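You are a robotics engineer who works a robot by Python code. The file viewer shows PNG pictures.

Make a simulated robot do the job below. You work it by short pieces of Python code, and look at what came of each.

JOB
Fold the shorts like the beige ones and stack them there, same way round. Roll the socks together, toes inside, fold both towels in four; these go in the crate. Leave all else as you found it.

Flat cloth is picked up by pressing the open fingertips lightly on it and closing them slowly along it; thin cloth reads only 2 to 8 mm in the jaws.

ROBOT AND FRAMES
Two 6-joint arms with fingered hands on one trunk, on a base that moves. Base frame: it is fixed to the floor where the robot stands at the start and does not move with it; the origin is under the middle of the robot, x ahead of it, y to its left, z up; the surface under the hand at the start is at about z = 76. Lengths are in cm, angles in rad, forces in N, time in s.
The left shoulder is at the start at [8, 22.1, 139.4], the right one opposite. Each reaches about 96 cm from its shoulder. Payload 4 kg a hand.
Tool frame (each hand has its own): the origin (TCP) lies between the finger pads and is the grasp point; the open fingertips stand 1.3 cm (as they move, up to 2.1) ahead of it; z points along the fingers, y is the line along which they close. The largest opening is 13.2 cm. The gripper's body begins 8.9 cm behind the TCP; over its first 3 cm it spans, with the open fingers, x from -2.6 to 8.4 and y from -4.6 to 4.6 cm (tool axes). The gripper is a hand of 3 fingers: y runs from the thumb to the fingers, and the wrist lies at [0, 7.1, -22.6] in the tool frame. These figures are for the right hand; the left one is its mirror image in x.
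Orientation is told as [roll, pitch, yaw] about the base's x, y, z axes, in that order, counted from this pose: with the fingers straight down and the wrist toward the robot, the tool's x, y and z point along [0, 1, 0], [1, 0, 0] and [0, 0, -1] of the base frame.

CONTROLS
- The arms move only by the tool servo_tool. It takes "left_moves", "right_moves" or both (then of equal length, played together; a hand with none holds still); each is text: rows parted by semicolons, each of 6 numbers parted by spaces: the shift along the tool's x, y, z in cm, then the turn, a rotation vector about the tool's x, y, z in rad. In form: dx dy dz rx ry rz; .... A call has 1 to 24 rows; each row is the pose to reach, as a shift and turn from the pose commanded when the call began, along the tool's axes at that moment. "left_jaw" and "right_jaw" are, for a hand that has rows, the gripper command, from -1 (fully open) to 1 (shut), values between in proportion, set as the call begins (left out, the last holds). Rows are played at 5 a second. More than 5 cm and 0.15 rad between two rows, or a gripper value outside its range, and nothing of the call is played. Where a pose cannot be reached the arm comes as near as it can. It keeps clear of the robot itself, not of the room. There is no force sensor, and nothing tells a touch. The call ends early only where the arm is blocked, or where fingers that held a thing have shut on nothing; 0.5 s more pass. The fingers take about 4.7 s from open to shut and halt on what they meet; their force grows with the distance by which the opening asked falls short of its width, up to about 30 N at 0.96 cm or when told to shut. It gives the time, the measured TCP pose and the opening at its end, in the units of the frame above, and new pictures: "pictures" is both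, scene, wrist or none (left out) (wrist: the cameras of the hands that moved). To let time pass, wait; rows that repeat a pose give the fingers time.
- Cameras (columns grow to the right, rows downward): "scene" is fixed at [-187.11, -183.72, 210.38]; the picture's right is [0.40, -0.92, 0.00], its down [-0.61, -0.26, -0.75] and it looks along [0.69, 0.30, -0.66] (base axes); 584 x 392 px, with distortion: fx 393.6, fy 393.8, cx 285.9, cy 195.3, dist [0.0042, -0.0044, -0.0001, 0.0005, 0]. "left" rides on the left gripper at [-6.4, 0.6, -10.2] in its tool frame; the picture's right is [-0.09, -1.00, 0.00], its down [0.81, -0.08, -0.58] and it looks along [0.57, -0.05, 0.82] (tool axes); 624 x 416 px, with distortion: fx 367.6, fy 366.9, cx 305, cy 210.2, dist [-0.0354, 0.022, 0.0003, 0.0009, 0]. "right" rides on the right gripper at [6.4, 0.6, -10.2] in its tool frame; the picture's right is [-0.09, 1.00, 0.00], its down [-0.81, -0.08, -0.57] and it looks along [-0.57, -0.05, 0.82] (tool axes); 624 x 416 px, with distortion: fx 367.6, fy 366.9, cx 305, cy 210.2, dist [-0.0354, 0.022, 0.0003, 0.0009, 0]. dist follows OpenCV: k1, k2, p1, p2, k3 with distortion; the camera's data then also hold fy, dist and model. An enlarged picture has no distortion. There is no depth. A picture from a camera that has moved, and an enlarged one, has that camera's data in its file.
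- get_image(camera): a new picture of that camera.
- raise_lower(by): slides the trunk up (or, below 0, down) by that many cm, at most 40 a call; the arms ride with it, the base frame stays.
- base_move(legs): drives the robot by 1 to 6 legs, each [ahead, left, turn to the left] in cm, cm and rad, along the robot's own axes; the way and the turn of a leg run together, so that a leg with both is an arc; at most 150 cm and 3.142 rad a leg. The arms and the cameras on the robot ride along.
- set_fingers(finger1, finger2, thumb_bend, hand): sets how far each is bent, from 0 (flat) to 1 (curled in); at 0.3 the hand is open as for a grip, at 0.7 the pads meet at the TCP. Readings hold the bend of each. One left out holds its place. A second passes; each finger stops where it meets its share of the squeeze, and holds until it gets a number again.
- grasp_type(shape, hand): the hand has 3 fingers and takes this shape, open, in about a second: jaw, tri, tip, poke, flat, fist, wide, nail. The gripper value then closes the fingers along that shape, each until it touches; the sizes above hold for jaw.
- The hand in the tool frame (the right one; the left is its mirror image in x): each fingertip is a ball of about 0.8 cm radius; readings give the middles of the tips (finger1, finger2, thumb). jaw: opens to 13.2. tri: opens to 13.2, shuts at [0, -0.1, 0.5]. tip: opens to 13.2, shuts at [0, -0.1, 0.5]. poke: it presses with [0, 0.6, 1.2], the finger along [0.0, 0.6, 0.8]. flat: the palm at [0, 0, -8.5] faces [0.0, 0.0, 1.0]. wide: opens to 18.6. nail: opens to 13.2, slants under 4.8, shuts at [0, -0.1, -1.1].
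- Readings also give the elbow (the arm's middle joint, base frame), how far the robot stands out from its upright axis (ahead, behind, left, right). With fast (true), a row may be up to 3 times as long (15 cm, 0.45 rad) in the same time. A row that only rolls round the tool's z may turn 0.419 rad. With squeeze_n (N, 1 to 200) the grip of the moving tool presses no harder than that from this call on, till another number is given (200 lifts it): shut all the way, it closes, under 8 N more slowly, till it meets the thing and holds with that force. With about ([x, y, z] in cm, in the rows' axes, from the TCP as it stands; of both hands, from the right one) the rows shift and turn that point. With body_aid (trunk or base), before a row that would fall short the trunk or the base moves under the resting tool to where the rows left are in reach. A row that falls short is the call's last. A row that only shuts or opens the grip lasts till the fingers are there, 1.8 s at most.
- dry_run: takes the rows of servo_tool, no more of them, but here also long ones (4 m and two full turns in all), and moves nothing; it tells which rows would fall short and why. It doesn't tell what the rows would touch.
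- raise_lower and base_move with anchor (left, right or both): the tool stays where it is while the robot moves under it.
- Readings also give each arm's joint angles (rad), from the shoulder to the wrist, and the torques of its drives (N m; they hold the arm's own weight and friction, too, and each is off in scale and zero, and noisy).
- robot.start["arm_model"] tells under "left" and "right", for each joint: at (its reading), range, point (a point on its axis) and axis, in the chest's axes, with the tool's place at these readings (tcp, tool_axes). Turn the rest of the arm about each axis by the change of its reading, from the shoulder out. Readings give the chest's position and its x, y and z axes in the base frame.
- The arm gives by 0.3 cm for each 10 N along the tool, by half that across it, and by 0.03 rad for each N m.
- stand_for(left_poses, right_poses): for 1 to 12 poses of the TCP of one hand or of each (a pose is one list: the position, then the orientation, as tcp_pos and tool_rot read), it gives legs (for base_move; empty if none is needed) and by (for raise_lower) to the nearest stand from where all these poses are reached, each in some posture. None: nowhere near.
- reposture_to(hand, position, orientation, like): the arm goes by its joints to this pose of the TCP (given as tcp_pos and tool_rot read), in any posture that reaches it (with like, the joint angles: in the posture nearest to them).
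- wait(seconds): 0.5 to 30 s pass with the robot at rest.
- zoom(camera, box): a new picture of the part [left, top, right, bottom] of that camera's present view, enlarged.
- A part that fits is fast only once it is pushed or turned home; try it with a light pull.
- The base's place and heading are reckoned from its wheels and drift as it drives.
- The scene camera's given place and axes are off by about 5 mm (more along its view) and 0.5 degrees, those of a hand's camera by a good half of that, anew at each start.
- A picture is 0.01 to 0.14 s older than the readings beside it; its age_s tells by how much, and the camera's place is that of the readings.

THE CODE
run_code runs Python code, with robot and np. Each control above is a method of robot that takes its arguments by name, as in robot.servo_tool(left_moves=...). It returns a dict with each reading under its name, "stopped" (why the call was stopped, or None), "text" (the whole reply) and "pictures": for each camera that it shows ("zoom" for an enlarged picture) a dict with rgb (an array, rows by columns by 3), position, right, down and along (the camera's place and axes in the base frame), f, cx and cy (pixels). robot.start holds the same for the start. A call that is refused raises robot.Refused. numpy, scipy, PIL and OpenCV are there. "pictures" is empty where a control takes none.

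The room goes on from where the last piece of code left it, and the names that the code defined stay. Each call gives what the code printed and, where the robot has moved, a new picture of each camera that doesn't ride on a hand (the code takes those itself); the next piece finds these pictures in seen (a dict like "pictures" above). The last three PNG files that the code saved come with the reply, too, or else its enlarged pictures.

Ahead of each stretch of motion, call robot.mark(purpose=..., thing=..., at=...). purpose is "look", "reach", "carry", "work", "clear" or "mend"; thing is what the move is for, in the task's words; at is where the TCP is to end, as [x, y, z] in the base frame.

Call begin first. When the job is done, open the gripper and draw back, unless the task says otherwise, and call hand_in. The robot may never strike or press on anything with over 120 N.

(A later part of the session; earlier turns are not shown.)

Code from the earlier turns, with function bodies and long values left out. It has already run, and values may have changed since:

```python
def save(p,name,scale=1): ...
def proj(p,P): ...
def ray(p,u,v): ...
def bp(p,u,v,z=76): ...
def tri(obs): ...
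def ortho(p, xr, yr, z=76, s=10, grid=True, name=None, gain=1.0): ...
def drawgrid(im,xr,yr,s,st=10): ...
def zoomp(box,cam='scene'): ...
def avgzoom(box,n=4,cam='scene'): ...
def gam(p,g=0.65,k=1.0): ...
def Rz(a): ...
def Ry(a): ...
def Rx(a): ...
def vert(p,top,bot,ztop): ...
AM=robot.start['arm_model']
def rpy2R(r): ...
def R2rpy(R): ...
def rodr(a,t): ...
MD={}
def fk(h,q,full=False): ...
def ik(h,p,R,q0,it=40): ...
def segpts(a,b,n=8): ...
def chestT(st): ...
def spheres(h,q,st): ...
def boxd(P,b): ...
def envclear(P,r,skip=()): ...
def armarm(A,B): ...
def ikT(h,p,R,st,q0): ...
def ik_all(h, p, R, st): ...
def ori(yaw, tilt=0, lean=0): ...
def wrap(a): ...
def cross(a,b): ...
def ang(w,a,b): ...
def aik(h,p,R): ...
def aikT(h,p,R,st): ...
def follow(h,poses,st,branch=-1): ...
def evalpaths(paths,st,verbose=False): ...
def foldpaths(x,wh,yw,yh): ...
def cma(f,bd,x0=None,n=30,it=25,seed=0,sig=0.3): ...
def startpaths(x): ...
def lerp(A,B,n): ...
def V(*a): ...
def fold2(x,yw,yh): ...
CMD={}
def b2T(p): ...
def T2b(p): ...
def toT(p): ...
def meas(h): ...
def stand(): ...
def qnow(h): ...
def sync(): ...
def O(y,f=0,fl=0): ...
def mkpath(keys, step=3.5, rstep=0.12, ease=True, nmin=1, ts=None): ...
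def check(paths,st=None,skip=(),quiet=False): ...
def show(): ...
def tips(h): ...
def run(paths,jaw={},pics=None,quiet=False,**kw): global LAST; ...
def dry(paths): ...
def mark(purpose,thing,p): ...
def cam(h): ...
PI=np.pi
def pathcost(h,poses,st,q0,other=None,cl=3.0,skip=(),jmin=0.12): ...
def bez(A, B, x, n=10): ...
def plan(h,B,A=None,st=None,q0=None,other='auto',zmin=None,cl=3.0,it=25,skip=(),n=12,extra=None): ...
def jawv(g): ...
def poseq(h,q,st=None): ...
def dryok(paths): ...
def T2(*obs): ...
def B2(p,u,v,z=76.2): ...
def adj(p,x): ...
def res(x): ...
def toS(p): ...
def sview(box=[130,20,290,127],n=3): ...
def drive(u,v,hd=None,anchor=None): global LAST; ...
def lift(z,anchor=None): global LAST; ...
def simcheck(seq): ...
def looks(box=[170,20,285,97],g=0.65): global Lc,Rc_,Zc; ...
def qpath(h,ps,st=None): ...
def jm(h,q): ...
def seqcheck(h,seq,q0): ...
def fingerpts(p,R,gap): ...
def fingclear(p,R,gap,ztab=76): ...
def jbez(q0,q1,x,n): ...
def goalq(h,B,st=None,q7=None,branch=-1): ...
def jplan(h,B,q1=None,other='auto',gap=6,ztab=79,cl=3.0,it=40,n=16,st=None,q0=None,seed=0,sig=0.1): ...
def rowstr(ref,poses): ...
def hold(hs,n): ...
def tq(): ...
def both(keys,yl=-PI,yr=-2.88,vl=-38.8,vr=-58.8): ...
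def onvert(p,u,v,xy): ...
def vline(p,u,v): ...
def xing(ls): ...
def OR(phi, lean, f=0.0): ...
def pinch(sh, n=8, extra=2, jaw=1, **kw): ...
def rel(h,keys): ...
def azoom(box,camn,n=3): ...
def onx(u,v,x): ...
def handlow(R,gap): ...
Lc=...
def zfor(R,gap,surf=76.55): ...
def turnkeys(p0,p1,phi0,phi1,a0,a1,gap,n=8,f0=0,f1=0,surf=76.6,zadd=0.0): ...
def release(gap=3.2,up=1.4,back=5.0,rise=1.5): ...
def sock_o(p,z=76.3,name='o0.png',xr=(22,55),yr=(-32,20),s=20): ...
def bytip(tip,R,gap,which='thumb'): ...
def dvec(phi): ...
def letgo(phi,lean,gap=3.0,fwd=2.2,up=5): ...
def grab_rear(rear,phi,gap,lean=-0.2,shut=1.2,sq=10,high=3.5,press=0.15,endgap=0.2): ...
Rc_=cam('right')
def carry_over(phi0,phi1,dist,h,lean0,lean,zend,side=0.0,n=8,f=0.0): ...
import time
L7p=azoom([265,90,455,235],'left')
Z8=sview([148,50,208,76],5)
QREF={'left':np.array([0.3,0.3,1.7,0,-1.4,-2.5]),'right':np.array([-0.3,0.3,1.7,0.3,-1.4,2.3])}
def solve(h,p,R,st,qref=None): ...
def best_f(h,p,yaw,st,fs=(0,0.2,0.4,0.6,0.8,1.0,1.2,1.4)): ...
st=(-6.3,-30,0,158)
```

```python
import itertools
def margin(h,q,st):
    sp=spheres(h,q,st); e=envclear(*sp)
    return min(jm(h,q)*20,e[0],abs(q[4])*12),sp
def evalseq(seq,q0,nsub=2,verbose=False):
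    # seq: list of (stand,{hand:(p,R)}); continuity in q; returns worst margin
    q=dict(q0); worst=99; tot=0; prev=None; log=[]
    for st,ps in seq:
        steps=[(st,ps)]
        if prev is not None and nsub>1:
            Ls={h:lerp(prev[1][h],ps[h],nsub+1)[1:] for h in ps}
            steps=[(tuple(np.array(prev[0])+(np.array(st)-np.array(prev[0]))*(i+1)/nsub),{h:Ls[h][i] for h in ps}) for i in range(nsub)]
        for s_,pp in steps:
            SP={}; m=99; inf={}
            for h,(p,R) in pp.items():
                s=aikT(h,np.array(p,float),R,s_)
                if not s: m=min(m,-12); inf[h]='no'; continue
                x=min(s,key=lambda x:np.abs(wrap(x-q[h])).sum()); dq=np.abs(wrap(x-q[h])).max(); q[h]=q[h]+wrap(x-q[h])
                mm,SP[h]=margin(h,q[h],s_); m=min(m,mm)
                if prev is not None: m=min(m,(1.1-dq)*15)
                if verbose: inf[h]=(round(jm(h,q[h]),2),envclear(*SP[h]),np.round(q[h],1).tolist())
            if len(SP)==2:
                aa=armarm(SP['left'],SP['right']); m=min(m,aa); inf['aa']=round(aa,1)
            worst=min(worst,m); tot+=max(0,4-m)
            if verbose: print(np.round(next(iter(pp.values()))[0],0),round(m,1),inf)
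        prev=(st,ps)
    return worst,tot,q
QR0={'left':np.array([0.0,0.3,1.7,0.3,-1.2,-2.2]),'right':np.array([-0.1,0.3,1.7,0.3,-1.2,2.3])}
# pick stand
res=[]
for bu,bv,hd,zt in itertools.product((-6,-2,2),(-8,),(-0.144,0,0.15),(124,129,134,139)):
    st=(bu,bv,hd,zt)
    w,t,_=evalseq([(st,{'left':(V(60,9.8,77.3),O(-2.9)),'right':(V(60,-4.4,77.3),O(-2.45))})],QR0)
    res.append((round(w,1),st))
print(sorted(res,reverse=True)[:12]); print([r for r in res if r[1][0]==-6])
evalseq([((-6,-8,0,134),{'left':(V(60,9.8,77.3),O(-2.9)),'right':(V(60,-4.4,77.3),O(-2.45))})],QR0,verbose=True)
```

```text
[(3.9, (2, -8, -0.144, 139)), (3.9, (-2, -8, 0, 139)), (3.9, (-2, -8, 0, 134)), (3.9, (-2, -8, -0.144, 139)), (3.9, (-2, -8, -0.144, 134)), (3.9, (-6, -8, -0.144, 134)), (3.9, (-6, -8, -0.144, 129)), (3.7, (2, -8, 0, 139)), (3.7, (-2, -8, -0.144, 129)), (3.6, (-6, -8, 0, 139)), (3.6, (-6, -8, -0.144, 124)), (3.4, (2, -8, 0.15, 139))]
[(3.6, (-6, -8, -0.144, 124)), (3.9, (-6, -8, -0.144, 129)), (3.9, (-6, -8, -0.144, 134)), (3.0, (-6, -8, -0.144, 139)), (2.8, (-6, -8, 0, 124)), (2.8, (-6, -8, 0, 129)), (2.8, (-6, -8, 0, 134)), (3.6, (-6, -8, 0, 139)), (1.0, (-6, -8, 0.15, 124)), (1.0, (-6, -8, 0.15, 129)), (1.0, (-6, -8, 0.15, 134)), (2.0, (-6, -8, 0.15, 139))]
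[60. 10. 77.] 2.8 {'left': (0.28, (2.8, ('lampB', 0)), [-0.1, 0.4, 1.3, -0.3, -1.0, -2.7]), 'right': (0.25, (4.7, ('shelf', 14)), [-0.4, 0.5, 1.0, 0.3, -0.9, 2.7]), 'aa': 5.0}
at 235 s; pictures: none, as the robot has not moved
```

```python
DK=[(42,104),(45,126),(48,123),(36,112),(24.5,100.5),(35,92),(45,79.5),(52,78)]
def drapeseq(x,fixed=None,half=12.5):
    bu,bv,hd,z1,z2,vc,yl,yr,f0,f1,f2,f3,f4=x
    if fixed is not None: bu,bv,hd=fixed
    fs=[f0,f1,f1,(f1+f2)/2,f2,f3,f4,f4]; zs=[z1]*5+[z2]*3
    return [((bu,bv,hd,zt),{'left':(V(u,vc+half,z),O(yl,f)),'right':(V(u,vc-half,z),O(yr,f))}) for (u,z),f,zt in zip(DK,fs,zs)]
bd=[(-8,0),(-40,-5),(-0.4,0.3),(135,158),(130,158),(-45,5),(-3.2,-2.2),(-3.2,-2.2),(0,1.3),(0,1.4),(0,1.4),(0,1.2),(0,0.5)]
def cost(x,fixed=None):
    w,t,_=evalseq(drapeseq(x,fixed),QR0,nsub=1)
    return -min(w,4)*2+t*0.3+0.05*abs(x[3]-x[4])+0.3*sum(x[8:12])+0.8*(abs(x[6]+2.9)+abs(x[7]+2.5))
t0=time.time()
o=cma(lambda x:cost(x,(-6.2,-8,-0.144)),bd,n=32,it=30,sig=0.25); print(o[0],np.round(o[1],2),time.time()-t0)
evalseq(drapeseq(o[1],(-6.2,-8,-0.144)),QR0,nsub=1,verbose=True)
o2=cma(cost,bd,n=32,it=30,sig=0.25); print(o2[0],np.round(o2[1],2))
evalseq(drapeseq(o2[1]),QR0,nsub=1,verbose=True);
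```

```text
-7.717051721859049 [ -5.37 -21.75   0.28 149.31 148.58 -32.49  -2.96  -2.52   0.17   0.43   0.     0.     0.  ] 9.003878831863403
[ 42. -20. 104.] 4.5 {'left': (0.48, (4.5, ('shelf', 21)), [-0.8, 0.2, 1.8, -0.7, -1.5, -2.2]), 'right': (0.46, (5.0, ('shelf', 21)), [0.3, 0.1, 2.0, 0.7, -1.5, 2.2]), 'aa': 15.8}
[ 45. -20. 126.] 5.0 {'left': (0.31, (12.0, ('lampB', 0)), [-0.8, 0.4, 2.1, -0.9, -1.7, -2.5]), 'right': (0.25, (19.5, ('shelf', 20)), [0.4, 0.4, 2.3, 0.8, -1.8, 2.5]), 'aa': 15.8}
[ 48. -20. 123.] 7.0 {'left': (0.4, (11.9, ('lampB', 1)), [-0.8, 0.4, 2.0, -0.9, -1.6, -2.5]), 'right': (0.35, (15.4, ('shelf', 20)), [0.3, 0.3, 2.2, 0.8, -1.7, 2.4]), 'aa': 15.8}
[ 36. -20. 112.] 5.0 {'left': (0.25, (10.5, ('lampB', 1)), [-0.9, 0.2, 2.1, -0.8, -1.8, -2.3]), 'right': (0.25, (13.1, ('shelf', 21)), [0.4, 0.0, 2.3, 0.8, -1.8, 2.3]), 'aa': 15.8}
[ 24. -20. 100.] 4.1 {'left': (0.21, (8.8, ('lampB', 2)), [-1.1, -0.0, 2.0, -0.7, -1.8, -2.0]), 'right': (0.23, (20.6, ('shelf', 19)), [0.6, -0.3, 2.3, 0.7, -1.8, 2.0]), 'aa': 12.5}
[ 35. -20.  92.] 9.5 {'left': (0.54, (9.5, ('lampB', 1)), [-0.8, 0.1, 1.7, -0.6, -1.5, -2.0]), 'right': (0.52, (11.5, ('shelf', 19)), [0.4, -0.1, 1.9, 0.6, -1.5, 2.0]), 'aa': 15.3}
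[ 45. -20.  80.] 5.9 {'left': (0.98, (10.2, ('shelf', 14)), [-0.7, 0.3, 1.0, -0.7, -1.0, -1.9]), 'right': (0.93, (9.1, ('shelf', 14)), [0.3, 0.2, 1.1, 0.7, -1.1, 1.9]), 'aa': 15.8}
[ 52. -20.  78.] 5.2 {'left': (0.5, (5.9, ('shelf', 14)), [-0.6, 0.6, 0.5, -0.8, -0.8, -1.8]), 'right': (0.66, (5.2, ('shelf', 14)), [0.2, 0.5, 0.7, 0.8, -0.9, 1.8]), 'aa': 15.8}
-7.48013173361762 [ -7.74 -18.47  -0.24 148.68 148.12 -40.98  -2.95  -2.52   0.42   0.85   0.11   0.07   0.06]
[ 42. -28. 104.] 6.1 {'left': (0.6, (6.1, ('shelf', 21)), [-0.7, 0.0, 2.0, -1.0, -1.4, -2.1]), 'right': (0.56, (6.6, ('shelf', 21)), [0.2, -0.0, 2.0, 0.8, -1.3, 2.0]), 'aa': 15.8}
[ 45. -28. 126.] 4.8 {'left': (0.32, (17.9, ('crate', 18)), [-0.8, 0.2, 2.2, -1.2, -1.3, -2.3]), 'right': (0.24, (18.2, ('shelf', 20)), [0.3, 0.1, 2.3, 0.9, -1.3, 2.2]), 'aa': 15.8}
[ 48. -28. 123.] 7.1 {'left': (0.41, (13.7, ('crate', 18)), [-0.7, 0.2, 2.2, -1.2, -1.2, -2.2]), 'right': (0.36, (14.1, ('shelf', 20)), [0.2, 0.1, 2.2, 0.9, -1.2, 2.1]), 'aa': 15.8}
[ 36. -28. 112.] 4.9 {'left': (0.36, (14.3, ('shelf', 21)), [-0.9, 0.0, 2.2, -1.1, -1.6, -2.2]), 'right': (0.25, (14.6, ('shelf', 21)), [0.3, -0.1, 2.3, 0.9, -1.5, 2.1]), 'aa': 15.8}
[ 24. -28. 100.] 4.6 {'left': (0.23, (16.9, ('lampA', 1)), [-1.0, -0.1, 2.1, -0.8, -1.8, -2.0]), 'right': (0.3, (21.8, ('shelf', 19)), [0.4, -0.3, 2.3, 0.7, -1.6, 2.0]), 'aa': 14.1}
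[ 35. -28.  92.] 10.0 {'left': (0.56, (13.3, ('shelf', 18)), [-0.7, -0.0, 1.8, -0.7, -1.4, -2.0]), 'right': (0.63, (12.1, ('shelf', 19)), [0.2, -0.0, 1.8, 0.6, -1.4, 2.1]), 'aa': 15.8}
[ 45. -28.  80.] 5.5 {'left': (1.0, (10.9, ('table', 18)), [-0.5, 0.2, 1.2, -0.7, -1.0, -1.9]), 'right': (1.03, (10.6, ('shelf', 14)), [0.1, 0.3, 1.1, 0.7, -1.0, 1.9]), 'aa': 15.8}
[ 52. -28.  78.] 6.3 {'left': (0.79, (7.1, ('shelf', 14)), [-0.4, 0.4, 0.8, -0.8, -0.8, -1.8]), 'right': (0.52, (6.3, ('shelf', 14)), [0.1, 0.6, 0.6, 0.8, -0.8, 1.7]), 'aa': 15.8}
at 235 s; pictures: none, as the robot has not moved
```

```python
DK1=DK
DK=[(42,104),(36,126),(25.5,123),(37,112),(49.5,100),(40,91),(31,80),(27,77.6)]
def drapeseq(x,fixed=None,half=12.5):
    bu,bv,hd,z1,z2,vc,yl,yr,f0,f1,f2,f3,f4=x
    if fixed is not None: bu,bv,hd=fixed
    fs=[f0,f1,f1,(f1+f2)/2,f2,f3,f4,f4*0.3]; zs=[z1]*5+[z2]*3
    return [((bu,bv,hd,zt),{'left':(V(u,vc+half,z),O(yl,f)),'right':(V(u,vc-half,z),O(yr,f))}) for (u,z),f,zt in zip(DK,fs,zs)]
bd=[(-8,0),(-40,-5),(-0.4,0.3),(135,158),(130,158),(-55,5),(-3.3,-2.2),(-3.3,-2.2),(0,1.3),(0,1.4),(0,1.4),(0,1.2),(0,0.5)]
for sd in (0,1):
    o=cma(lambda x:cost(x,(-6.2,-8,-0.144)),bd,n=40,it=35,sig=0.25,seed=sd); print(o[0],np.round(o[1],2))
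    evalseq(drapeseq(o[1],(-6.2,-8,-0.144)),QR0,nsub=1,verbose=True)
```

```text
-4.713245853555855 [ -0.02  -7.41  -0.14 157.79 154.65 -41.96  -3.24  -2.73   0.19   0.36   0.98   0.52   0.  ]
[ 42. -29. 104.] 4.6 {'left': (0.8, (4.6, ('shelf', 21)), [-0.9, 0.3, 1.4, -0.7, -1.2, -2.2]), 'right': (0.69, (4.9, ('shelf', 21)), [0.5, 0.1, 1.7, 0.7, -1.3, 2.0]), 'aa': 13.7}
[ 36. -29. 126.] 5.7 {'left': (0.38, (16.4, ('lampB', 2)), [-1.1, 0.4, 2.0, -0.9, -1.6, -2.5]), 'right': (0.28, (23.3, ('shelf', 21)), [0.7, 0.2, 2.3, 0.9, -1.7, 2.3]), 'aa': 11.6}
[ 26. -29. 123.] 3.3 {'left': (0.26, (14.8, ('lampB', 3)), [-1.3, 0.3, 2.0, -1.0, -1.7, -2.3]), 'right': (0.16, (28.5, ('shelf', 21)), [1.0, -0.0, 2.4, 1.1, -1.8, 2.2]), 'aa': 3.3}
[ 37. -29. 112.] 8.0 {'left': (0.73, (13.0, ('lampB', 3)), [-1.1, 0.1, 1.7, -1.3, -1.3, -1.9]), 'right': (0.59, (14.6, ('shelf', 21)), [0.8, -0.1, 2.0, 1.2, -1.3, 1.7]), 'aa': 8.0}
[ 50. -29. 100.] 3.2 {'left': (0.74, (3.2, ('shelf', 21)), [-0.9, 0.4, 0.8, -1.9, -1.1, -1.1]), 'right': (0.95, (3.5, ('shelf', 21)), [0.6, 0.1, 1.2, 1.8, -1.1, 0.9]), 'aa': 14.1}
[ 40. -29.  91.] 7.3 {'left': (0.84, (13.5, ('lampB', 2)), [-1.0, 0.2, 1.1, -1.3, -1.1, -1.5]), 'right': (0.94, (13.8, ('shelf', 21)), [0.7, -0.0, 1.4, 1.2, -1.1, 1.4]), 'aa': 11.6}
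[ 31. -29.  80.] 8.8 {'left': (0.74, (11.4, ('table', 18)), [-1.0, 0.3, 0.8, -0.8, -0.9, -1.7]), 'right': (0.93, (11.4, ('table', 18)), [0.7, 0.1, 1.2, 0.7, -1.1, 1.6]), 'aa': 13.2}
[ 27. -29.  78.] 9.0 {'left': (0.65, (9.0, ('table', 18)), [-1.1, 0.4, 0.7, -0.8, -0.9, -1.5]), 'right': (0.93, (9.0, ('table', 18)), [0.7, 0.0, 1.1, 0.8, -1.1, 1.5]), 'aa': 12.5}
-4.601852673355847 [ -1.19 -28.84  -0.03 157.42 155.73 -42.17  -3.18  -2.81   0.14   0.33   0.97   0.55   0.06]
[ 42. -30. 104.] 4.3 {'left': (0.74, (4.3, ('shelf', 21)), [-0.9, 0.3, 1.4, -0.7, -1.3, -2.1]), 'right': (0.69, (4.5, ('shelf', 21)), [0.5, 0.1, 1.7, 0.7, -1.3, 2.1]), 'aa': 13.5}
[ 36. -30. 126.] 5.6 {'left': (0.33, (16.6, ('lampB', 2)), [-1.0, 0.4, 1.9, -0.9, -1.7, -2.4]), 'right': (0.28, (23.1, ('shelf', 21)), [0.7, 0.2, 2.3, 0.9, -1.7, 2.4]), 'aa': 12.0}
[ 26. -30. 123.] 3.1 {'left': (0.21, (15.1, ('lampB', 2)), [-1.3, 0.3, 2.0, -1.0, -1.8, -2.3]), 'right': (0.16, (28.2, ('shelf', 21)), [1.0, -0.0, 2.4, 1.0, -1.8, 2.3]), 'aa': 3.5}
[ 37. -30. 112.] 7.8 {'left': (0.68, (13.3, ('lampB', 3)), [-1.1, 0.2, 1.7, -1.3, -1.3, -1.9]), 'right': (0.56, (14.4, ('shelf', 21)), [0.8, -0.1, 2.0, 1.2, -1.3, 1.8]), 'aa': 8.1}
[ 50. -30. 100.] 3.2 {'left': (0.74, (3.2, ('shelf', 21)), [-0.9, 0.4, 0.8, -1.9, -1.2, -1.1]), 'right': (1.0, (3.3, ('shelf', 21)), [0.6, 0.1, 1.2, 1.8, -1.0, 0.9]), 'aa': 13.3}
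[ 40. -30.  91.] 8.6 {'left': (0.83, (13.7, ('shelf', 21)), [-1.0, 0.3, 1.0, -1.4, -1.1, -1.4]), 'right': (0.99, (13.9, ('shelf', 21)), [0.7, -0.0, 1.4, 1.3, -1.0, 1.3]), 'aa': 11.3}
[ 31. -30.  80.] 9.4 {'left': (0.61, (11.4, ('table', 18)), [-1.0, 0.4, 0.6, -0.9, -0.9, -1.5]), 'right': (1.01, (11.4, ('table', 18)), [0.7, 0.0, 1.1, 0.8, -1.0, 1.6]), 'aa': 12.7}
[ 27. -30.  78.] 9.0 {'left': (0.47, (9.0, ('table', 18)), [-1.1, 0.4, 0.5, -0.9, -0.9, -1.3]), 'right': (1.0, (9.0, ('table', 18)), [0.7, 0.0, 1.1, 0.8, -1.0, 1.5]), 'aa': 12.4}
at 235 s; pictures: none, as the robot has not moved
```

```python
QB={'left':np.array([-0.5,0.3,1.2,-0.5,-1.1,-1.2]),'right':np.array([0.2,0.2,1.3,0.6,-1.1,1.2])}
for name,(uL,uR,yl,yr) in {'Rfar':(29,46,-PI/2,-PI/2),'Lfar--':(47,28,-PI/2,-PI/2),'Lfar-+':(46,29,-PI/2,PI/2)}.items():
    res=[]
    for bv,hd,zt,vc in itertools.product((-8,-20,-32,-44),(-0.144,0.15,0.45),(135,145,155),(-42,-32,-22,-12)):
        if bv==-8 and hd>0: continue
        st=(-6.2,bv,hd,zt)
        w,t,_=evalseq([(st,{'left':(V(uL,vc,77.4),O(yl)),'right':(V(uR,vc,77.4),O(yr))})],QB if yr<0 else {'left':QB['left'],'right':QB['right']*[1,1,1,1,1,-1]})
        res.append((round(w,1),st,vc))
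    print(name,sorted(res,reverse=True)[:8]); print('   same stand',[r for r in res if r[1][1]==-8])
```

```text
Rfar [(5.9, (-6.2, -32, 0.45, 155), -12), (5.9, (-6.2, -44, 0.45, 145), -12), (5.5, (-6.2, -20, 0.15, 155), -12), (5.3, (-6.2, -44, 0.15, 135), -12), (5.1, (-6.2, -44, 0.45, 135), -12), (4.7, (-6.2, -44, 0.15, 145), -22), (4.1, (-6.2, -32, 0.15, 145), -12), (4.1, (-6.2, -44, 0.45, 155), -32)]
   same stand [(-12, (-6.2, -8, -0.144, 135), -42), (-5.3, (-6.2, -8, -0.144, 135), -32), (-7.4, (-6.2, -8, -0.144, 135), -22), (-5.1, (-6.2, -8, -0.144, 135), -12), (-12, (-6.2, -8, -0.144, 145), -42), (-12, (-6.2, -8, -0.144, 145), -32), (-3.0, (-6.2, -8, -0.144, 145), -22), (-1.3, (-6.2, -8, -0.144, 145), -12), (-12, (-6.2, -8, -0.144, 155), -42), (-12, (-6.2, -8, -0.144, 155), -32), (-12, (-6.2, -8, -0.144, 155), -22), (-12, (-6.2, -8, -0.144, 155), -12)]
Lfar-- [(1.0, (-6.2, -8, -0.144, 145), -12), (1.0, (-6.2, -8, -0.144, 135), -22), (1.0, (-6.2, -20, 0.15, 145), -12), (1.0, (-6.2, -20, 0.15, 135), -22), (1.0, (-6.2, -20, -0.144, 155), -12), (1.0, (-6.2, -20, -0.144, 145), -12), (1.0, (-6.2, -20, -0.144, 145), -22), (1.0, (-6.2, -32, 0.15, 145), -22)]
   same stand [(-12, (-6.2, -8, -0.144, 135), -42), (-12, (-6.2, -8, -0.144, 135), -32), (1.0, (-6.2, -8, -0.144, 135), -22), (-0.0, (-6.2, -8, -0.144, 135), -12), (-12, (-6.2, -8, -0.144, 145), -42), (-12, (-6.2, -8, -0.144, 145), -32), (-12, (-6.2, -8, -0.144, 145), -22), (1.0, (-6.2, -8, -0.144, 145), -12), (-12, (-6.2, -8, -0.144, 155), -42), (-12, (-6.2, -8, -0.144, 155), -32), (-12, (-6.2, -8, -0.144, 155), -22), (-12, (-6.2, -8, -0.144, 155), -12)]
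Lfar-+ [(3.2, (-6.2, -32, -0.144, 145), -42), (0.5, (-6.2, -32, 0.15, 145), -32), (0.3, (-6.2, -44, 0.15, 145), -42), (0.1, (-6.2, -8, -0.144, 145), -12), (-0.0, (-6.2, -20, 0.15, 145), -12), (-0.2, (-6.2, -44, 0.45, 145), -22), (-0.3, (-6.2, -32, 0.45, 145), -12), (-0.5, (-6.2, -20, -0.144, 145), -22)]
   same stand [(-12, (-6.2, -8, -0.144, 135), -42), (-12, (-6.2, -8, -0.144, 135), -32), (-3.7, (-6.2, -8, -0.144, 135), -22), (-7.0, (-6.2, -8, -0.144, 135), -12), (-12, (-6.2, -8, -0.144, 145), -42), (-12, (-6.2, -8, -0.144, 145), -32), (-12, (-6.2, -8, -0.144, 145), -22), (0.1, (-6.2, -8, -0.144, 145), -12), (-12, (-6.2, -8, -0.144, 155), -42), (-12, (-6.2, -8, -0.144, 155), -32), (-12, (-6.2, -8, -0.144, 155), -22), (-12, (-6.2, -8, -0.144, 155), -12)]
at 235 s; pictures: none, as the robot has not moved
```

```python
DK2=[(42,104),(36,126),(25.5,123),(37,112),(49.5,100),(40,91),(31,80),(27,77.6)]
def seq23(x,DK):
    bu,bv,hd,z1,z2,vc,yl,yr,f0,f1,f2,f3,f4,y2l,y2r=x
    fs=[f0,f1,f1,(f1+f2)/2,f2,f3,f4,f4*0.3]; zs=[z1]*5+[z2]*3
    S=[((bu,bv,hd,zt),{'left':(V(u,vc+12.5,z),O(yl,f)),'right':(V(u,vc-12.5,z),O(yr,f))}) for (u,z),f,zt in zip(DK,fs,zs)]
    S2=[((bu,bv,hd,z2),{'left':(V(29,vc,77.4),O(y2l)),'right':(V(46,vc,77.4),O(y2r))})]
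    return S,S2
bd=[(-8,0),(-45,-8),(-0.3,0.5),(135,158),(130,158),(-45,0),(-3.2,-1.5),(-3.2,-1.5),(0,1.3),(0,1.4),(0,1.4),(0,1.2),(0,0.5),(-1.8,-1.35),(-1.8,-1.35)]
def cost23(x,DK):
    S,S2=seq23(x,DK); w,t,_=evalseq(S,QR0,nsub=1); w2,t2,_=evalseq(S2,QB,nsub=1)
    return -min(w,w2,4)*2+(t+t2)*0.3+0.05*abs(x[3]-x[4])+0.3*sum(x[8:12])+1.0*(abs(x[6]+2.9)+abs(x[7]+2.6))+0.02*abs(x[1]+8)+abs(x[13]+PI/2)+abs(x[14]+PI/2)
for DK_ in (DK1,DK2):
    o=cma(lambda x:cost23(x,DK_),bd,n=48,it=45,sig=0.25); print(o[0],np.round(o[1],2).tolist())
    S,S2=seq23(o[1],DK_); evalseq(S,QR0,nsub=1,verbose=True); evalseq(S2,QB,nsub=1,verbose=True)
```

```text
-7.2596205976589685 [-6.21, -30.74, -0.06, 155.4, 154.74, -36.75, -2.92, -2.6, 0.09, 0.16, 0.01, 0.09, 0.3, -1.64, -1.52]
[ 42. -24. 104.] 4.0 {'left': (0.57, (4.0, ('shelf', 21)), [-0.5, -0.1, 2.0, -0.5, -1.3, -2.4]), 'right': (0.41, (4.4, ('shelf', 21)), [-0.1, -0.1, 2.0, 0.4, -1.2, 2.6]), 'aa': 15.8}
[ 45. -24. 126.] 4.0 {'left': (0.2, (16.8, ('crate', 18)), [-0.4, 0.3, 2.3, -0.5, -1.8, -2.7]), 'right': (0.21, (19.1, ('shelf', 21)), [-0.1, 0.3, 2.3, 0.3, -1.8, 2.8]), 'aa': 15.8}
[ 48. -24. 123.] 5.1 {'left': (0.3, (12.8, ('crate', 18)), [-0.4, 0.3, 2.2, -0.5, -1.7, -2.7]), 'right': (0.26, (15.7, ('shelf', 21)), [-0.1, 0.3, 2.2, 0.3, -1.7, 2.7]), 'aa': 15.8}
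[ 36. -24. 112.] 4.3 {'left': (0.26, (11.9, ('shelf', 21)), [-0.6, -0.1, 2.3, -0.5, -1.6, -2.5]), 'right': (0.22, (12.2, ('shelf', 21)), [-0.1, -0.2, 2.3, 0.3, -1.5, 2.7]), 'aa': 15.8}
[ 24. -24. 100.] 5.6 {'left': (0.36, (9.8, ('lampA', 6)), [-0.8, -0.4, 2.2, -0.6, -1.4, -2.1]), 'right': (0.28, (21.1, ('shelf', 19)), [-0.1, -0.6, 2.3, 0.4, -1.1, 2.5]), 'aa': 15.8}
[ 35. -24.  92.] 8.0 {'left': (0.7, (13.5, ('shelf', 18)), [-0.6, -0.3, 1.8, -0.6, -1.1, -2.1]), 'right': (0.4, (12.7, ('shelf', 19)), [-0.1, -0.3, 1.9, 0.4, -0.9, 2.4]), 'aa': 15.8}
[ 45. -24.  80.] 4.7 {'left': (0.95, (10.4, ('table', 18)), [-0.5, 0.0, 1.1, -1.2, -0.6, -1.5]), 'right': (0.95, (10.4, ('table', 18)), [-0.1, -0.0, 1.2, 1.0, -0.4, 1.7]), 'aa': 15.8}
[ 52. -24.  78.] 5.5 {'left': (0.67, (7.6, ('shelf', 14)), [-0.3, 0.3, 0.7, -0.9, -0.5, -1.8]), 'right': (0.67, (7.0, ('shelf', 14)), [-0.1, 0.3, 0.7, 0.8, -0.5, 1.9]), 'aa': 15.8}
[ 29. -37.  77.] 5.3 {'left': (0.39, (8.8, ('table', 18)), [-0.9, 0.3, 0.7, -0.4, -1.6, -0.6]), 'right': (0.27, (5.7, ('shelf', 14)), [-0.3, 0.6, 0.3, 0.9, -1.0, 1.2]), 'aa': 5.3}
-3.935479920186631 [-7.18, -39.17, 0.48, 155.86, 144.03, -3.62, -1.63, -1.6, 0.25, 0.35, 0.97, 0.29, 0.0, -1.56, -1.55]
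[ 42.   9. 104.] 4.6 {'left': (0.7, (7.3, ('shelf', 18)), [-0.1, 0.3, 1.5, -0.6, -1.3, -1.9]), 'right': (0.62, (4.6, ('shelf', 19)), [-0.4, 0.1, 1.8, 0.3, -1.2, 2.4]), 'aa': 12.5}
[ 36.   9. 126.] 4.3 {'left': (0.22, (22.9, ('lampA', 6)), [-0.0, 0.4, 2.1, -0.5, -1.8, -2.2]), 'right': (0.23, (23.2, ('crate', 19)), [-0.6, 0.3, 2.3, 0.1, -1.8, 2.6]), 'aa': 11.0}
[ 26.   9. 123.] 4.2 {'left': (0.22, (20.2, ('lampB', 19)), [0.1, 0.1, 2.3, -0.4, -1.8, -2.3]), 'right': (0.21, (28.7, ('crate', 19)), [-0.9, 0.1, 2.4, -0.1, -1.7, 2.7]), 'aa': 9.8}
[ 37.   9. 112.] 7.0 {'left': (0.59, (15.8, ('shelf', 21)), [0.0, 0.0, 2.0, -0.4, -1.1, -1.9]), 'right': (0.46, (15.9, ('shelf', 21)), [-0.7, -0.1, 2.1, -0.2, -1.1, 2.5]), 'aa': 12.5}
[ 50.   9. 100.] 4.1 {'left': (1.24, (5.8, ('shelf', 21)), [-0.1, 0.2, 1.3, -0.8, -0.5, -1.1]), 'right': (0.47, (4.1, ('shelf', 19)), [-0.5, 0.0, 1.5, -0.5, -0.4, 2.5]), 'aa': 12.5}
[40.  9. 91.] 4.6 {'left': (0.74, (11.4, ('shelf', 17)), [-0.1, 0.2, 1.6, -0.6, -1.3, -1.9]), 'right': (0.58, (7.2, ('shelf', 19)), [-0.5, 0.0, 1.8, 0.2, -1.1, 2.4]), 'aa': 12.5}
[31.  9. 80.] 10.6 {'left': (0.77, (11.4, ('table', 18)), [-0.1, 0.2, 1.3, -0.7, -1.2, -1.9]), 'right': (0.53, (11.4, ('table', 18)), [-0.5, -0.0, 1.6, 0.4, -1.0, 2.5]), 'aa': 12.5}
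[27.  9. 78.] 9.0 {'left': (0.83, (9.0, ('table', 18)), [-0.0, 0.1, 1.4, -0.7, -1.2, -1.9]), 'right': (0.46, (9.0, ('table', 18)), [-0.6, -0.1, 1.5, 0.4, -0.9, 2.5]), 'aa': 12.5}
[29. -4. 77.] 5.0 {'left': (0.58, (8.8, ('table', 18)), [-0.4, 0.1, 1.4, -0.7, -1.4, -1.6]), 'right': (0.25, (5.8, ('shelf', 14)), [-0.4, 0.8, 0.3, 0.8, -0.6, 1.9]), 'aa': 6.6}
at 235 s; pictures: none, as the robot has not moved
```

```python
YL,YR=-3.0,-2.55
st=stand()
KR=[(V(50,-18,123),O(-1.85,0.55)),(V(42,-11,115),O(-2.25,0.4)),(V(41,-7.5,107),O(YR+0.1,0.3))]
KL=[(V(37,21,110),O(-2.6,0.25,-0.2)),(V(39.5,15,108.5),O(-2.7,0.3,-0.1)),(V(41,11,107),O(-2.8,0.3))]
P=mkpath({'left':KL,'right':KR},step=3.2); check(P); print(dryok(P))
st2=(st[0],st[1],st[2],135)
A={'left':(KL[-1][0]-V(0,0,21),KL[-1][1]),'right':(KR[-1][0]-V(0,0,21),KR[-1][1])}
B={'left':(V(59.4,10,77.3),O(YL)),'right':(V(60,-4.4,77.3),O(YR))}
M={h:(B[h][0]+V(-5,0,5),O(YL if h=='left' else YR,0.15)) for h in B}
evalseq([(st,{h:P[h][-1] for h in P}),(st2,A),(st2,M),(st2,B)],{h:qnow(h) for h in P},nsub=2,verbose=True);
```

```text
n 12 {'left': "jm -0.05@4 env (-0.5, ('lampA', 6))@8 dq 0.09 qend [-0.03, -0.38, 2.26, -0.43, -0.99, -2.52]", 'right': "jm 0.06@11 env (7.2, ('shelf', 21))@11 dq 0.15 qend [-0.7, -0.04, 1.97, -0.03, -0.99, 2.94]"} armarm 9.3@11
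True
[ 41.  11. 107.] 0.3 {'left': (0.28, (0.3, ('lampA', 6)), [-0.0, -0.4, 2.3, -0.4, -1.0, -2.5]), 'right': (0.06, (7.2, ('shelf', 21)), [-0.7, -0.0, 2.0, -0.0, -1.0, 2.9]), 'aa': 9.3}
[41. 11. 96.] 1.2 {'left': (0.28, (3.8, ('lampB', 5)), [-0.0, -0.4, 2.3, -0.4, -1.0, -2.5]), 'right': (0.06, (7.1, ('shelf', 19)), [-0.7, -0.0, 2.0, -0.0, -1.0, 2.9]), 'aa': 9.3}
[41. 11. 86.] 1.2 {'left': (0.28, (5.1, ('lampB', 3)), [-0.0, -0.4, 2.3, -0.4, -1.0, -2.5]), 'right': (0.06, (12.6, ('shelf', 19)), [-0.7, -0.0, 2.0, -0.0, -1.0, 2.9]), 'aa': 9.3}
[48. 10. 84.] 1.2 {'left': (0.28, (5.5, ('lampB', 0)), [0.0, -0.2, 2.1, -0.3, -1.0, -2.7]), 'right': (0.06, (9.3, ('shelf', 15)), [-0.6, 0.2, 1.7, 0.0, -1.0, 2.9]), 'aa': 7.3}
[54. 10. 82.] 1.0 {'left': (0.13, (4.3, ('shelf', 14)), [0.1, 0.0, 1.8, -0.2, -1.0, -2.9]), 'right': (0.05, (2.9, ('shelf', 14)), [-0.6, 0.4, 1.3, 0.1, -0.9, 3.0]), 'aa': 5.2}
[57. 10. 80.] 1.8 {'left': (0.12, (3.3, ('shelf', 14)), [0.1, 0.1, 1.6, -0.2, -1.0, -2.9]), 'right': (0.09, (2.8, ('shelf', 14)), [-0.6, 0.5, 1.1, 0.1, -0.9, 2.9]), 'aa': 5.2}
[59. 10. 77.] 2.4 {'left': (0.12, (3.8, ('brL2', 14)), [0.1, 0.3, 1.4, -0.2, -1.0, -2.9]), 'right': (0.15, (4.7, ('shelf', 13)), [-0.5, 0.7, 0.8, 0.2, -0.8, 2.8]), 'aa': 5.2}
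at 235 s; pictures: scene
```

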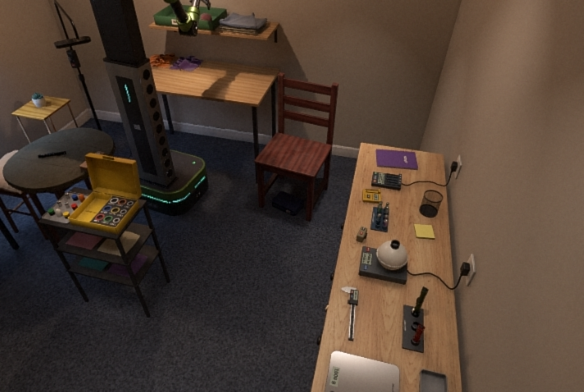

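```python
YL,YR=-2.85,-2.45
KR=[(V(51,-18.5,123.5),O(-1.75,0.55)),(V(43,-13,116),O(-2.05,0.4)),(V(42,-10,107),O(-2.25,0.25))]
P=mkpath({'right':KR},step=3.2); check(P)
if dryok(P):
    mark('reach','purple towel',V(42,-10,86)); run(P,jaw={'right':jawv(3.5)},quiet=True); lift(135)
looks([148,50,208,76])
st=stand()
B={'left':(V(53.5,10,82),O(YL+0.1,0.2)),'right':(V(54,-5,82),O(YR+0.05,0.2))}
PL=plan('left',B['left'],other=spheres('right',solve('right',*B['right'],st),st)); 
PR=lerp(CMD['right'],B['right'],len(PL)+1)[1:]
P={'left':PL,'right':PR}; check(P); print([np.round(p,0).tolist() for p,R in PL])
```

```text
n 12 {'right': "jm 0.37@6 env (6.3, ('shelf', 21))@11 dq 0.11 qend [-0.58, -0.0, 1.96, 0.24, -1.11, 2.6]"} armarm 24.8@11
left [34.88 26.01 89.94] err [0. 0. 0.] [0. 0. 0.] gap 8.84 tipsZ [88.45 89.28 88.7 ]
right [ 42.03 -10.03  86.23] err [0. 0. 0.] [0. 0. 0.] gap 3.56 tipsZ [84.8  84.28 85.37]
stand [ -6.239  -7.983  -0.144 134.99 ] t 240.8 stopped None
n 12 {'left': "jm 0.09@0 env (5.4, ('lampB', 0))@0 dq 0.10 qend [0.0, 0.0, 1.83, -0.41, -1.04, -2.52]", 'right': "jm 0.26@11 env (4.4, ('shelf', 14))@11 dq 0.05 qend [-0.58, 0.34, 1.4, 0.17, -0.9, 2.74]"} armarm 5.8@11
[[36.0, 25.0, 89.0], [38.0, 23.0, 89.0], [40.0, 22.0, 88.0], [41.0, 21.0, 87.0], [43.0, 19.0, 87.0], [44.0, 18.0, 86.0], [46.0, 17.0, 85.0], [47.0, 15.0, 85.0], [49.0, 14.0, 84.0], [50.0, 13.0, 83.0], [52.0, 11.0, 83.0], [54.0, 10.0, 82.0]]
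at 241 s; pictures: scene, l.png, r.png, z.png
```

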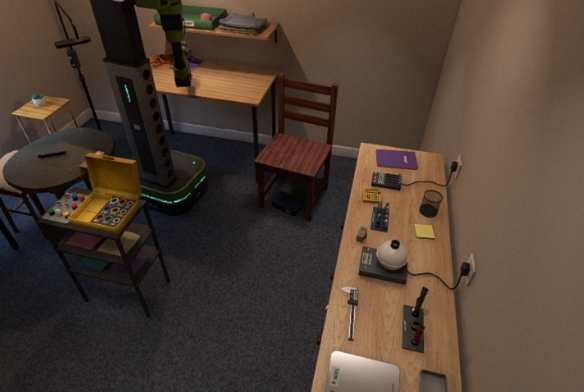

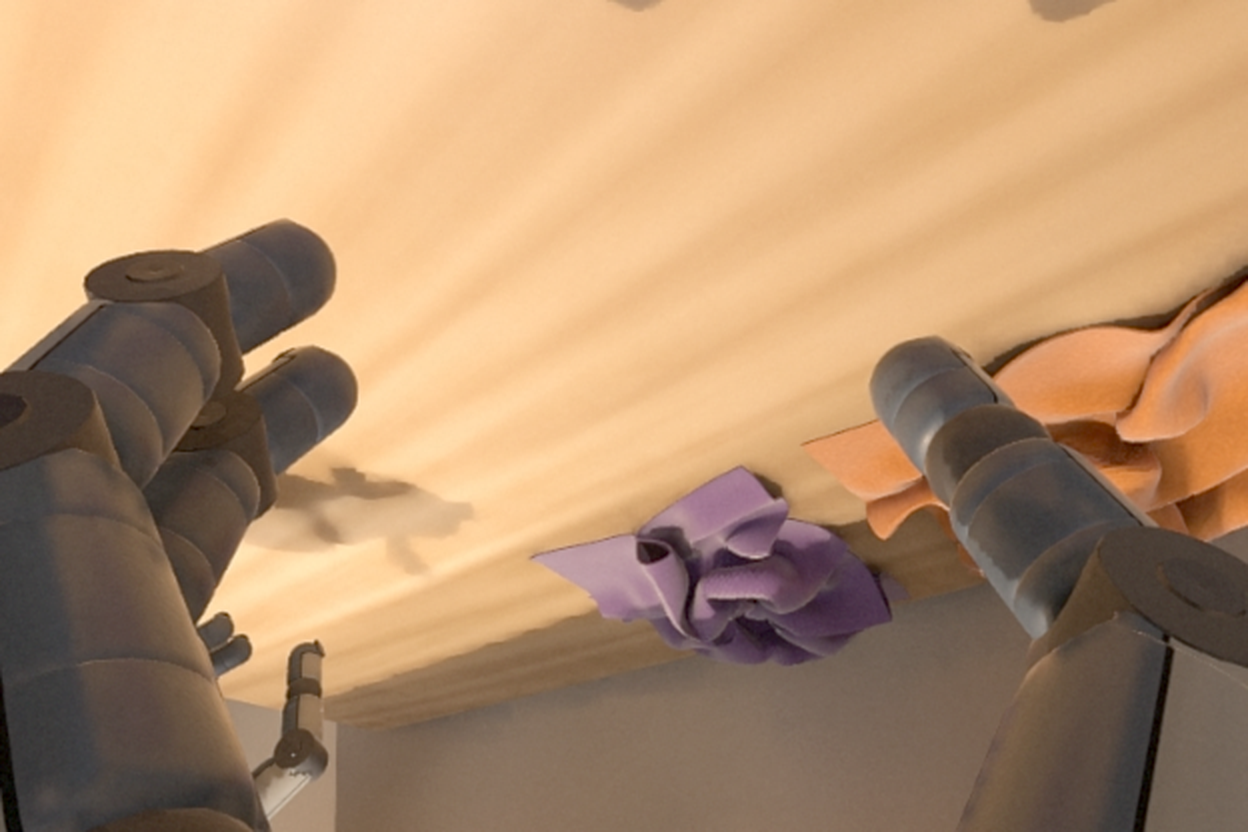

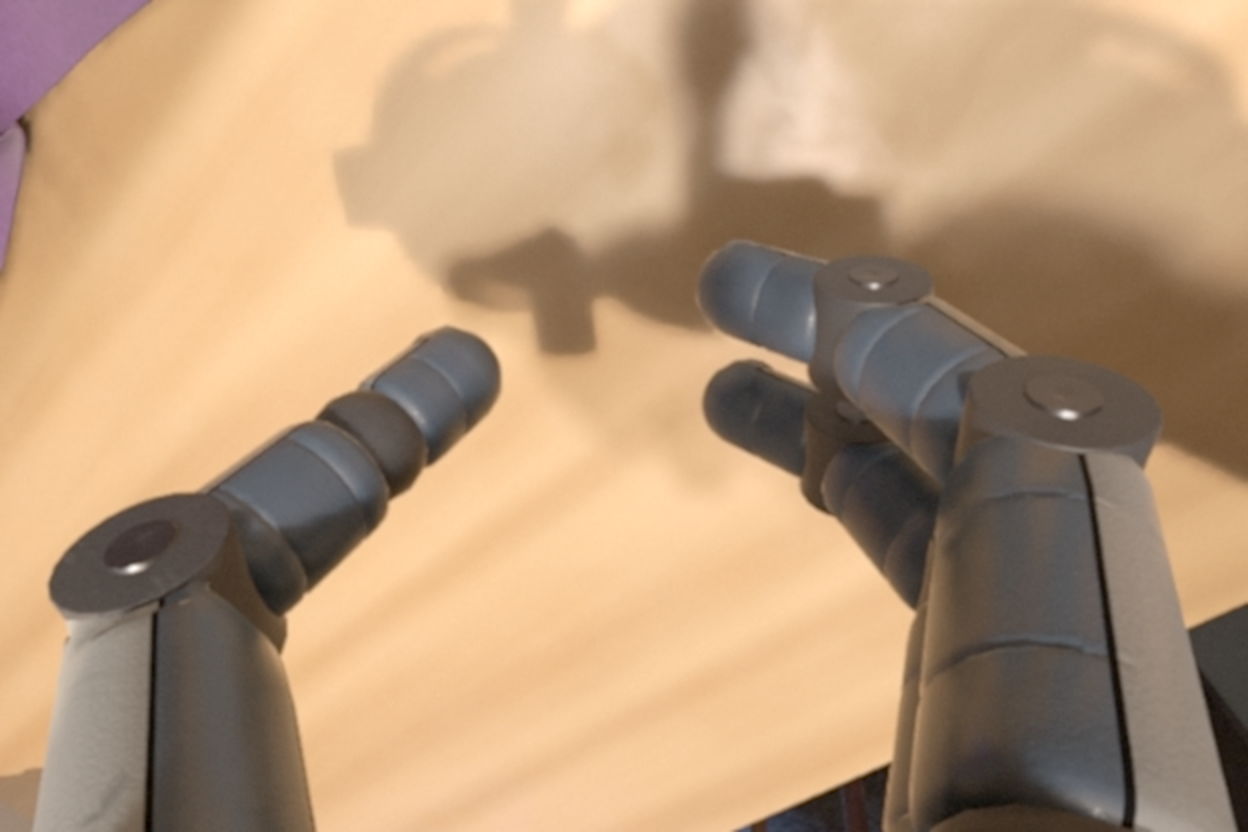

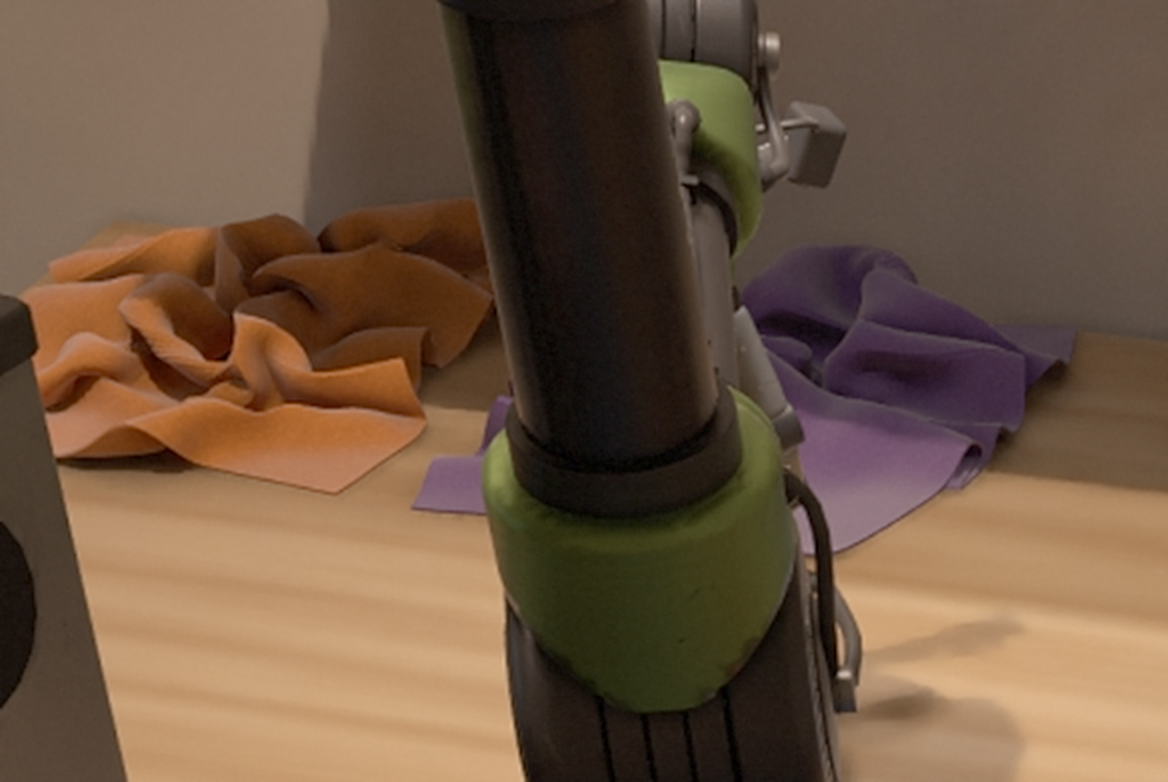

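```python
L8=Lc
if dryok(P):
    mark('reach','purple towel',B['left'][0]); run(P,jaw={'left':jawv(3.5),'right':jawv(3.5)})
looks([148,50,208,76])
def tow_o(p,z=76.15,name='o0.png',xr=(45,75),yr=(-15,25),s=28): sock_o(p,z,name,xr,yr,s)
tow_o(Lc,name='o0.png')
```

```text
left [53.42  9.83 81.99] err [-0.08 -0.17 -0.01] [-0.006  0.002 -0.   ] gap 3.48 tipsZ [80.16 80.38 81.26]
right [53.86 -4.97 81.85] err [-0.14  0.03 -0.15] [0.    0.003 0.001] gap 3.56 tipsZ [80.38 79.99 80.96]
stand [ -6.14   -7.998  -0.144 135.02 ] t 243.7 stopped None
at 244 s; pictures: scene, r.png, z.png, o0.png
```

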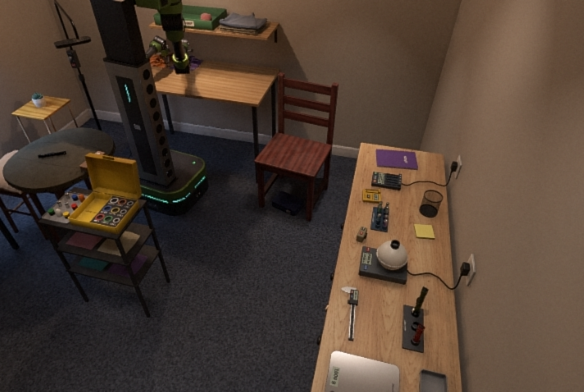

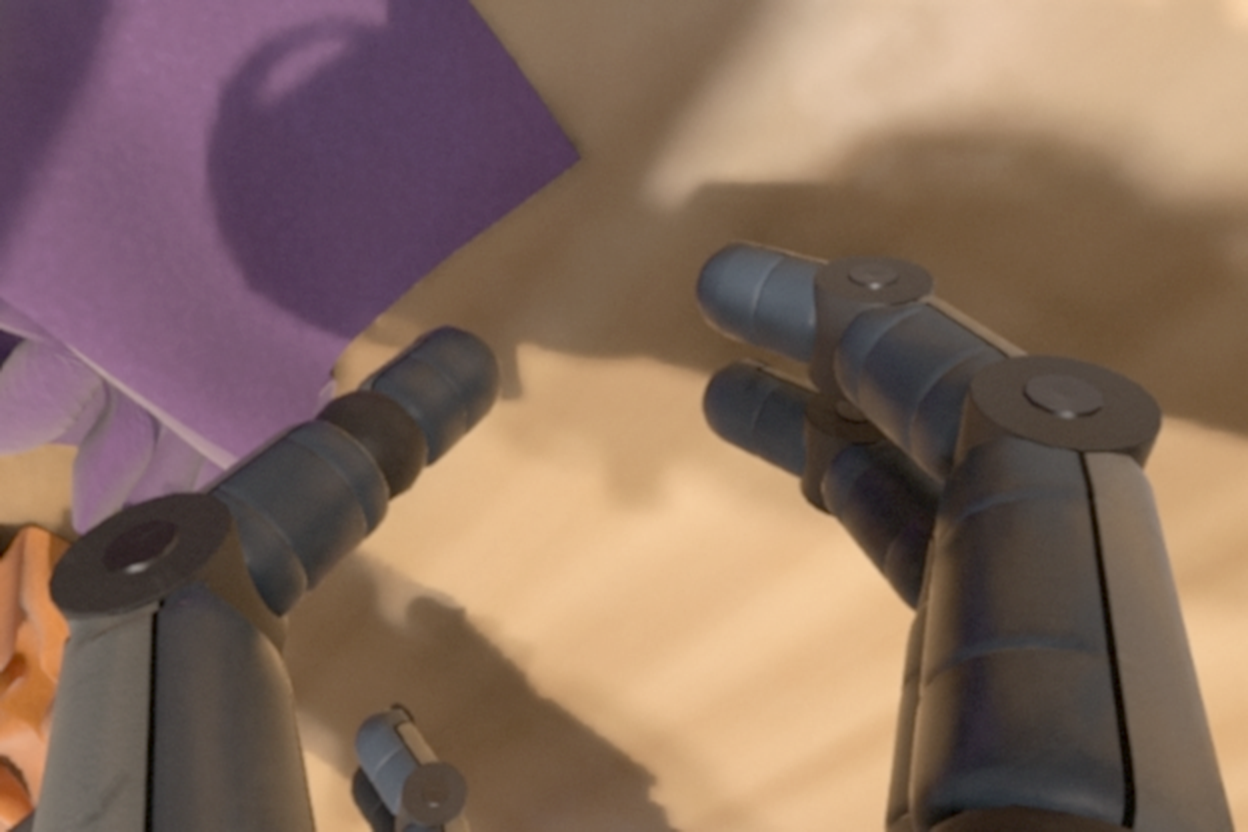

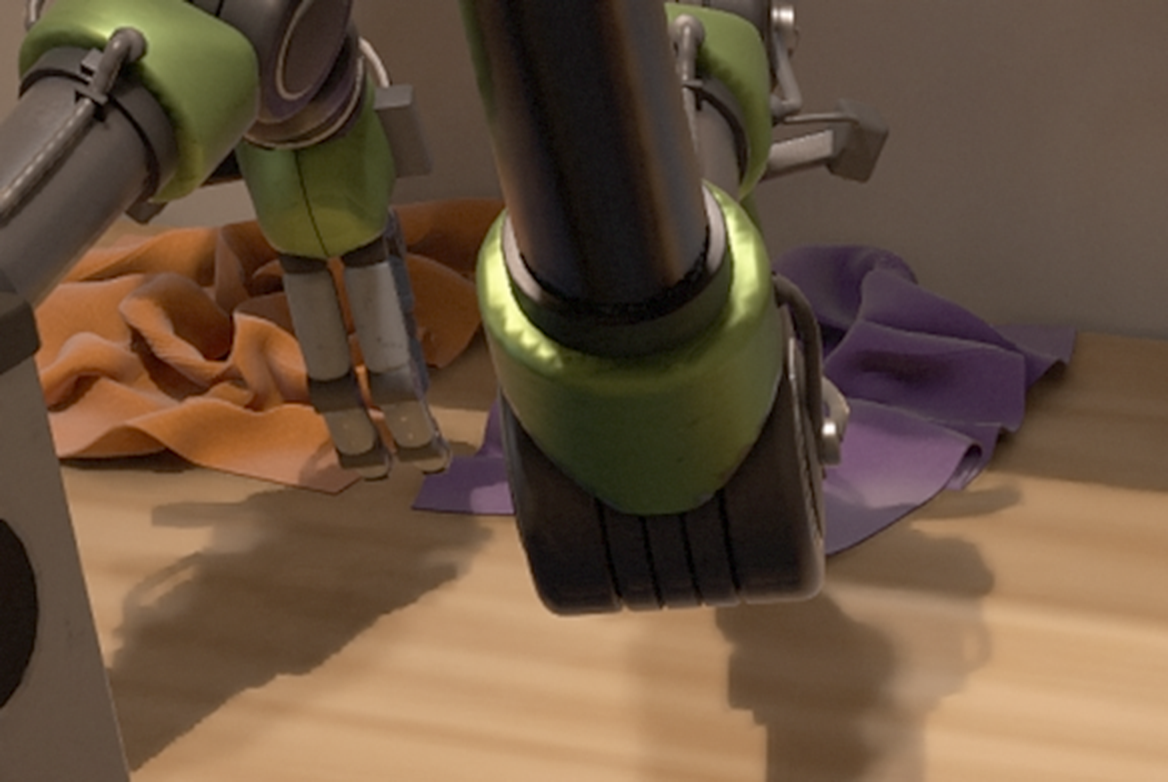

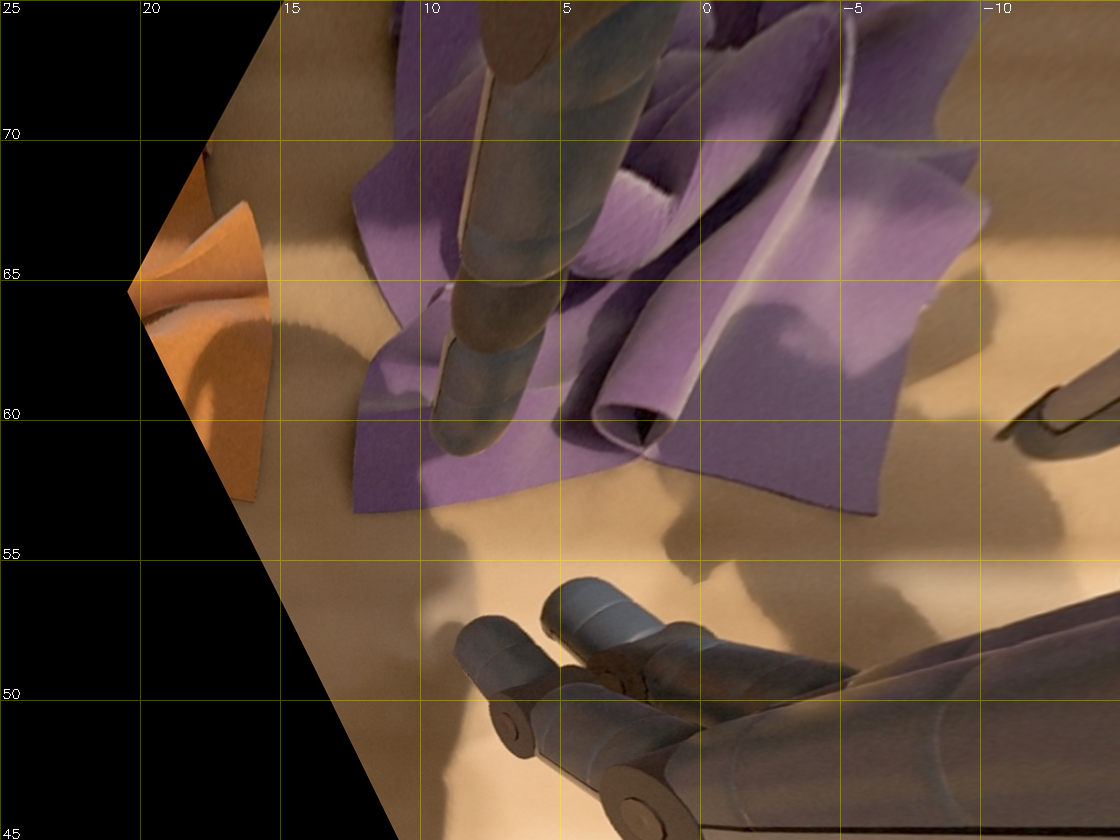

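```python
save(gam(Lc,0.6),'l.png',2); tow_o(L8,name='o1.png',xr=(50,72),yr=(-12,18),s=36)
print(B2(Rc_,581,157,76.15))
# side edge ridges, scene + left views
print(T2((Z8,432,459),(L7p,722,195)), T2((Z8,497,398),(L7p,884,343)), T2((Z8,413,509),(L7p,640,103)))
```

```text
[56.7 -6.2 76.2]
(array([59.61, 12.41, 76.91]), [0.2, 0.2]) (array([66.32, 12.67, 77.04]), [0.56, 0.56]) (array([56.76, 12.12, 75.87]), [0.03, 0.03])
at 244 s; pictures: l.png, o1.png
```

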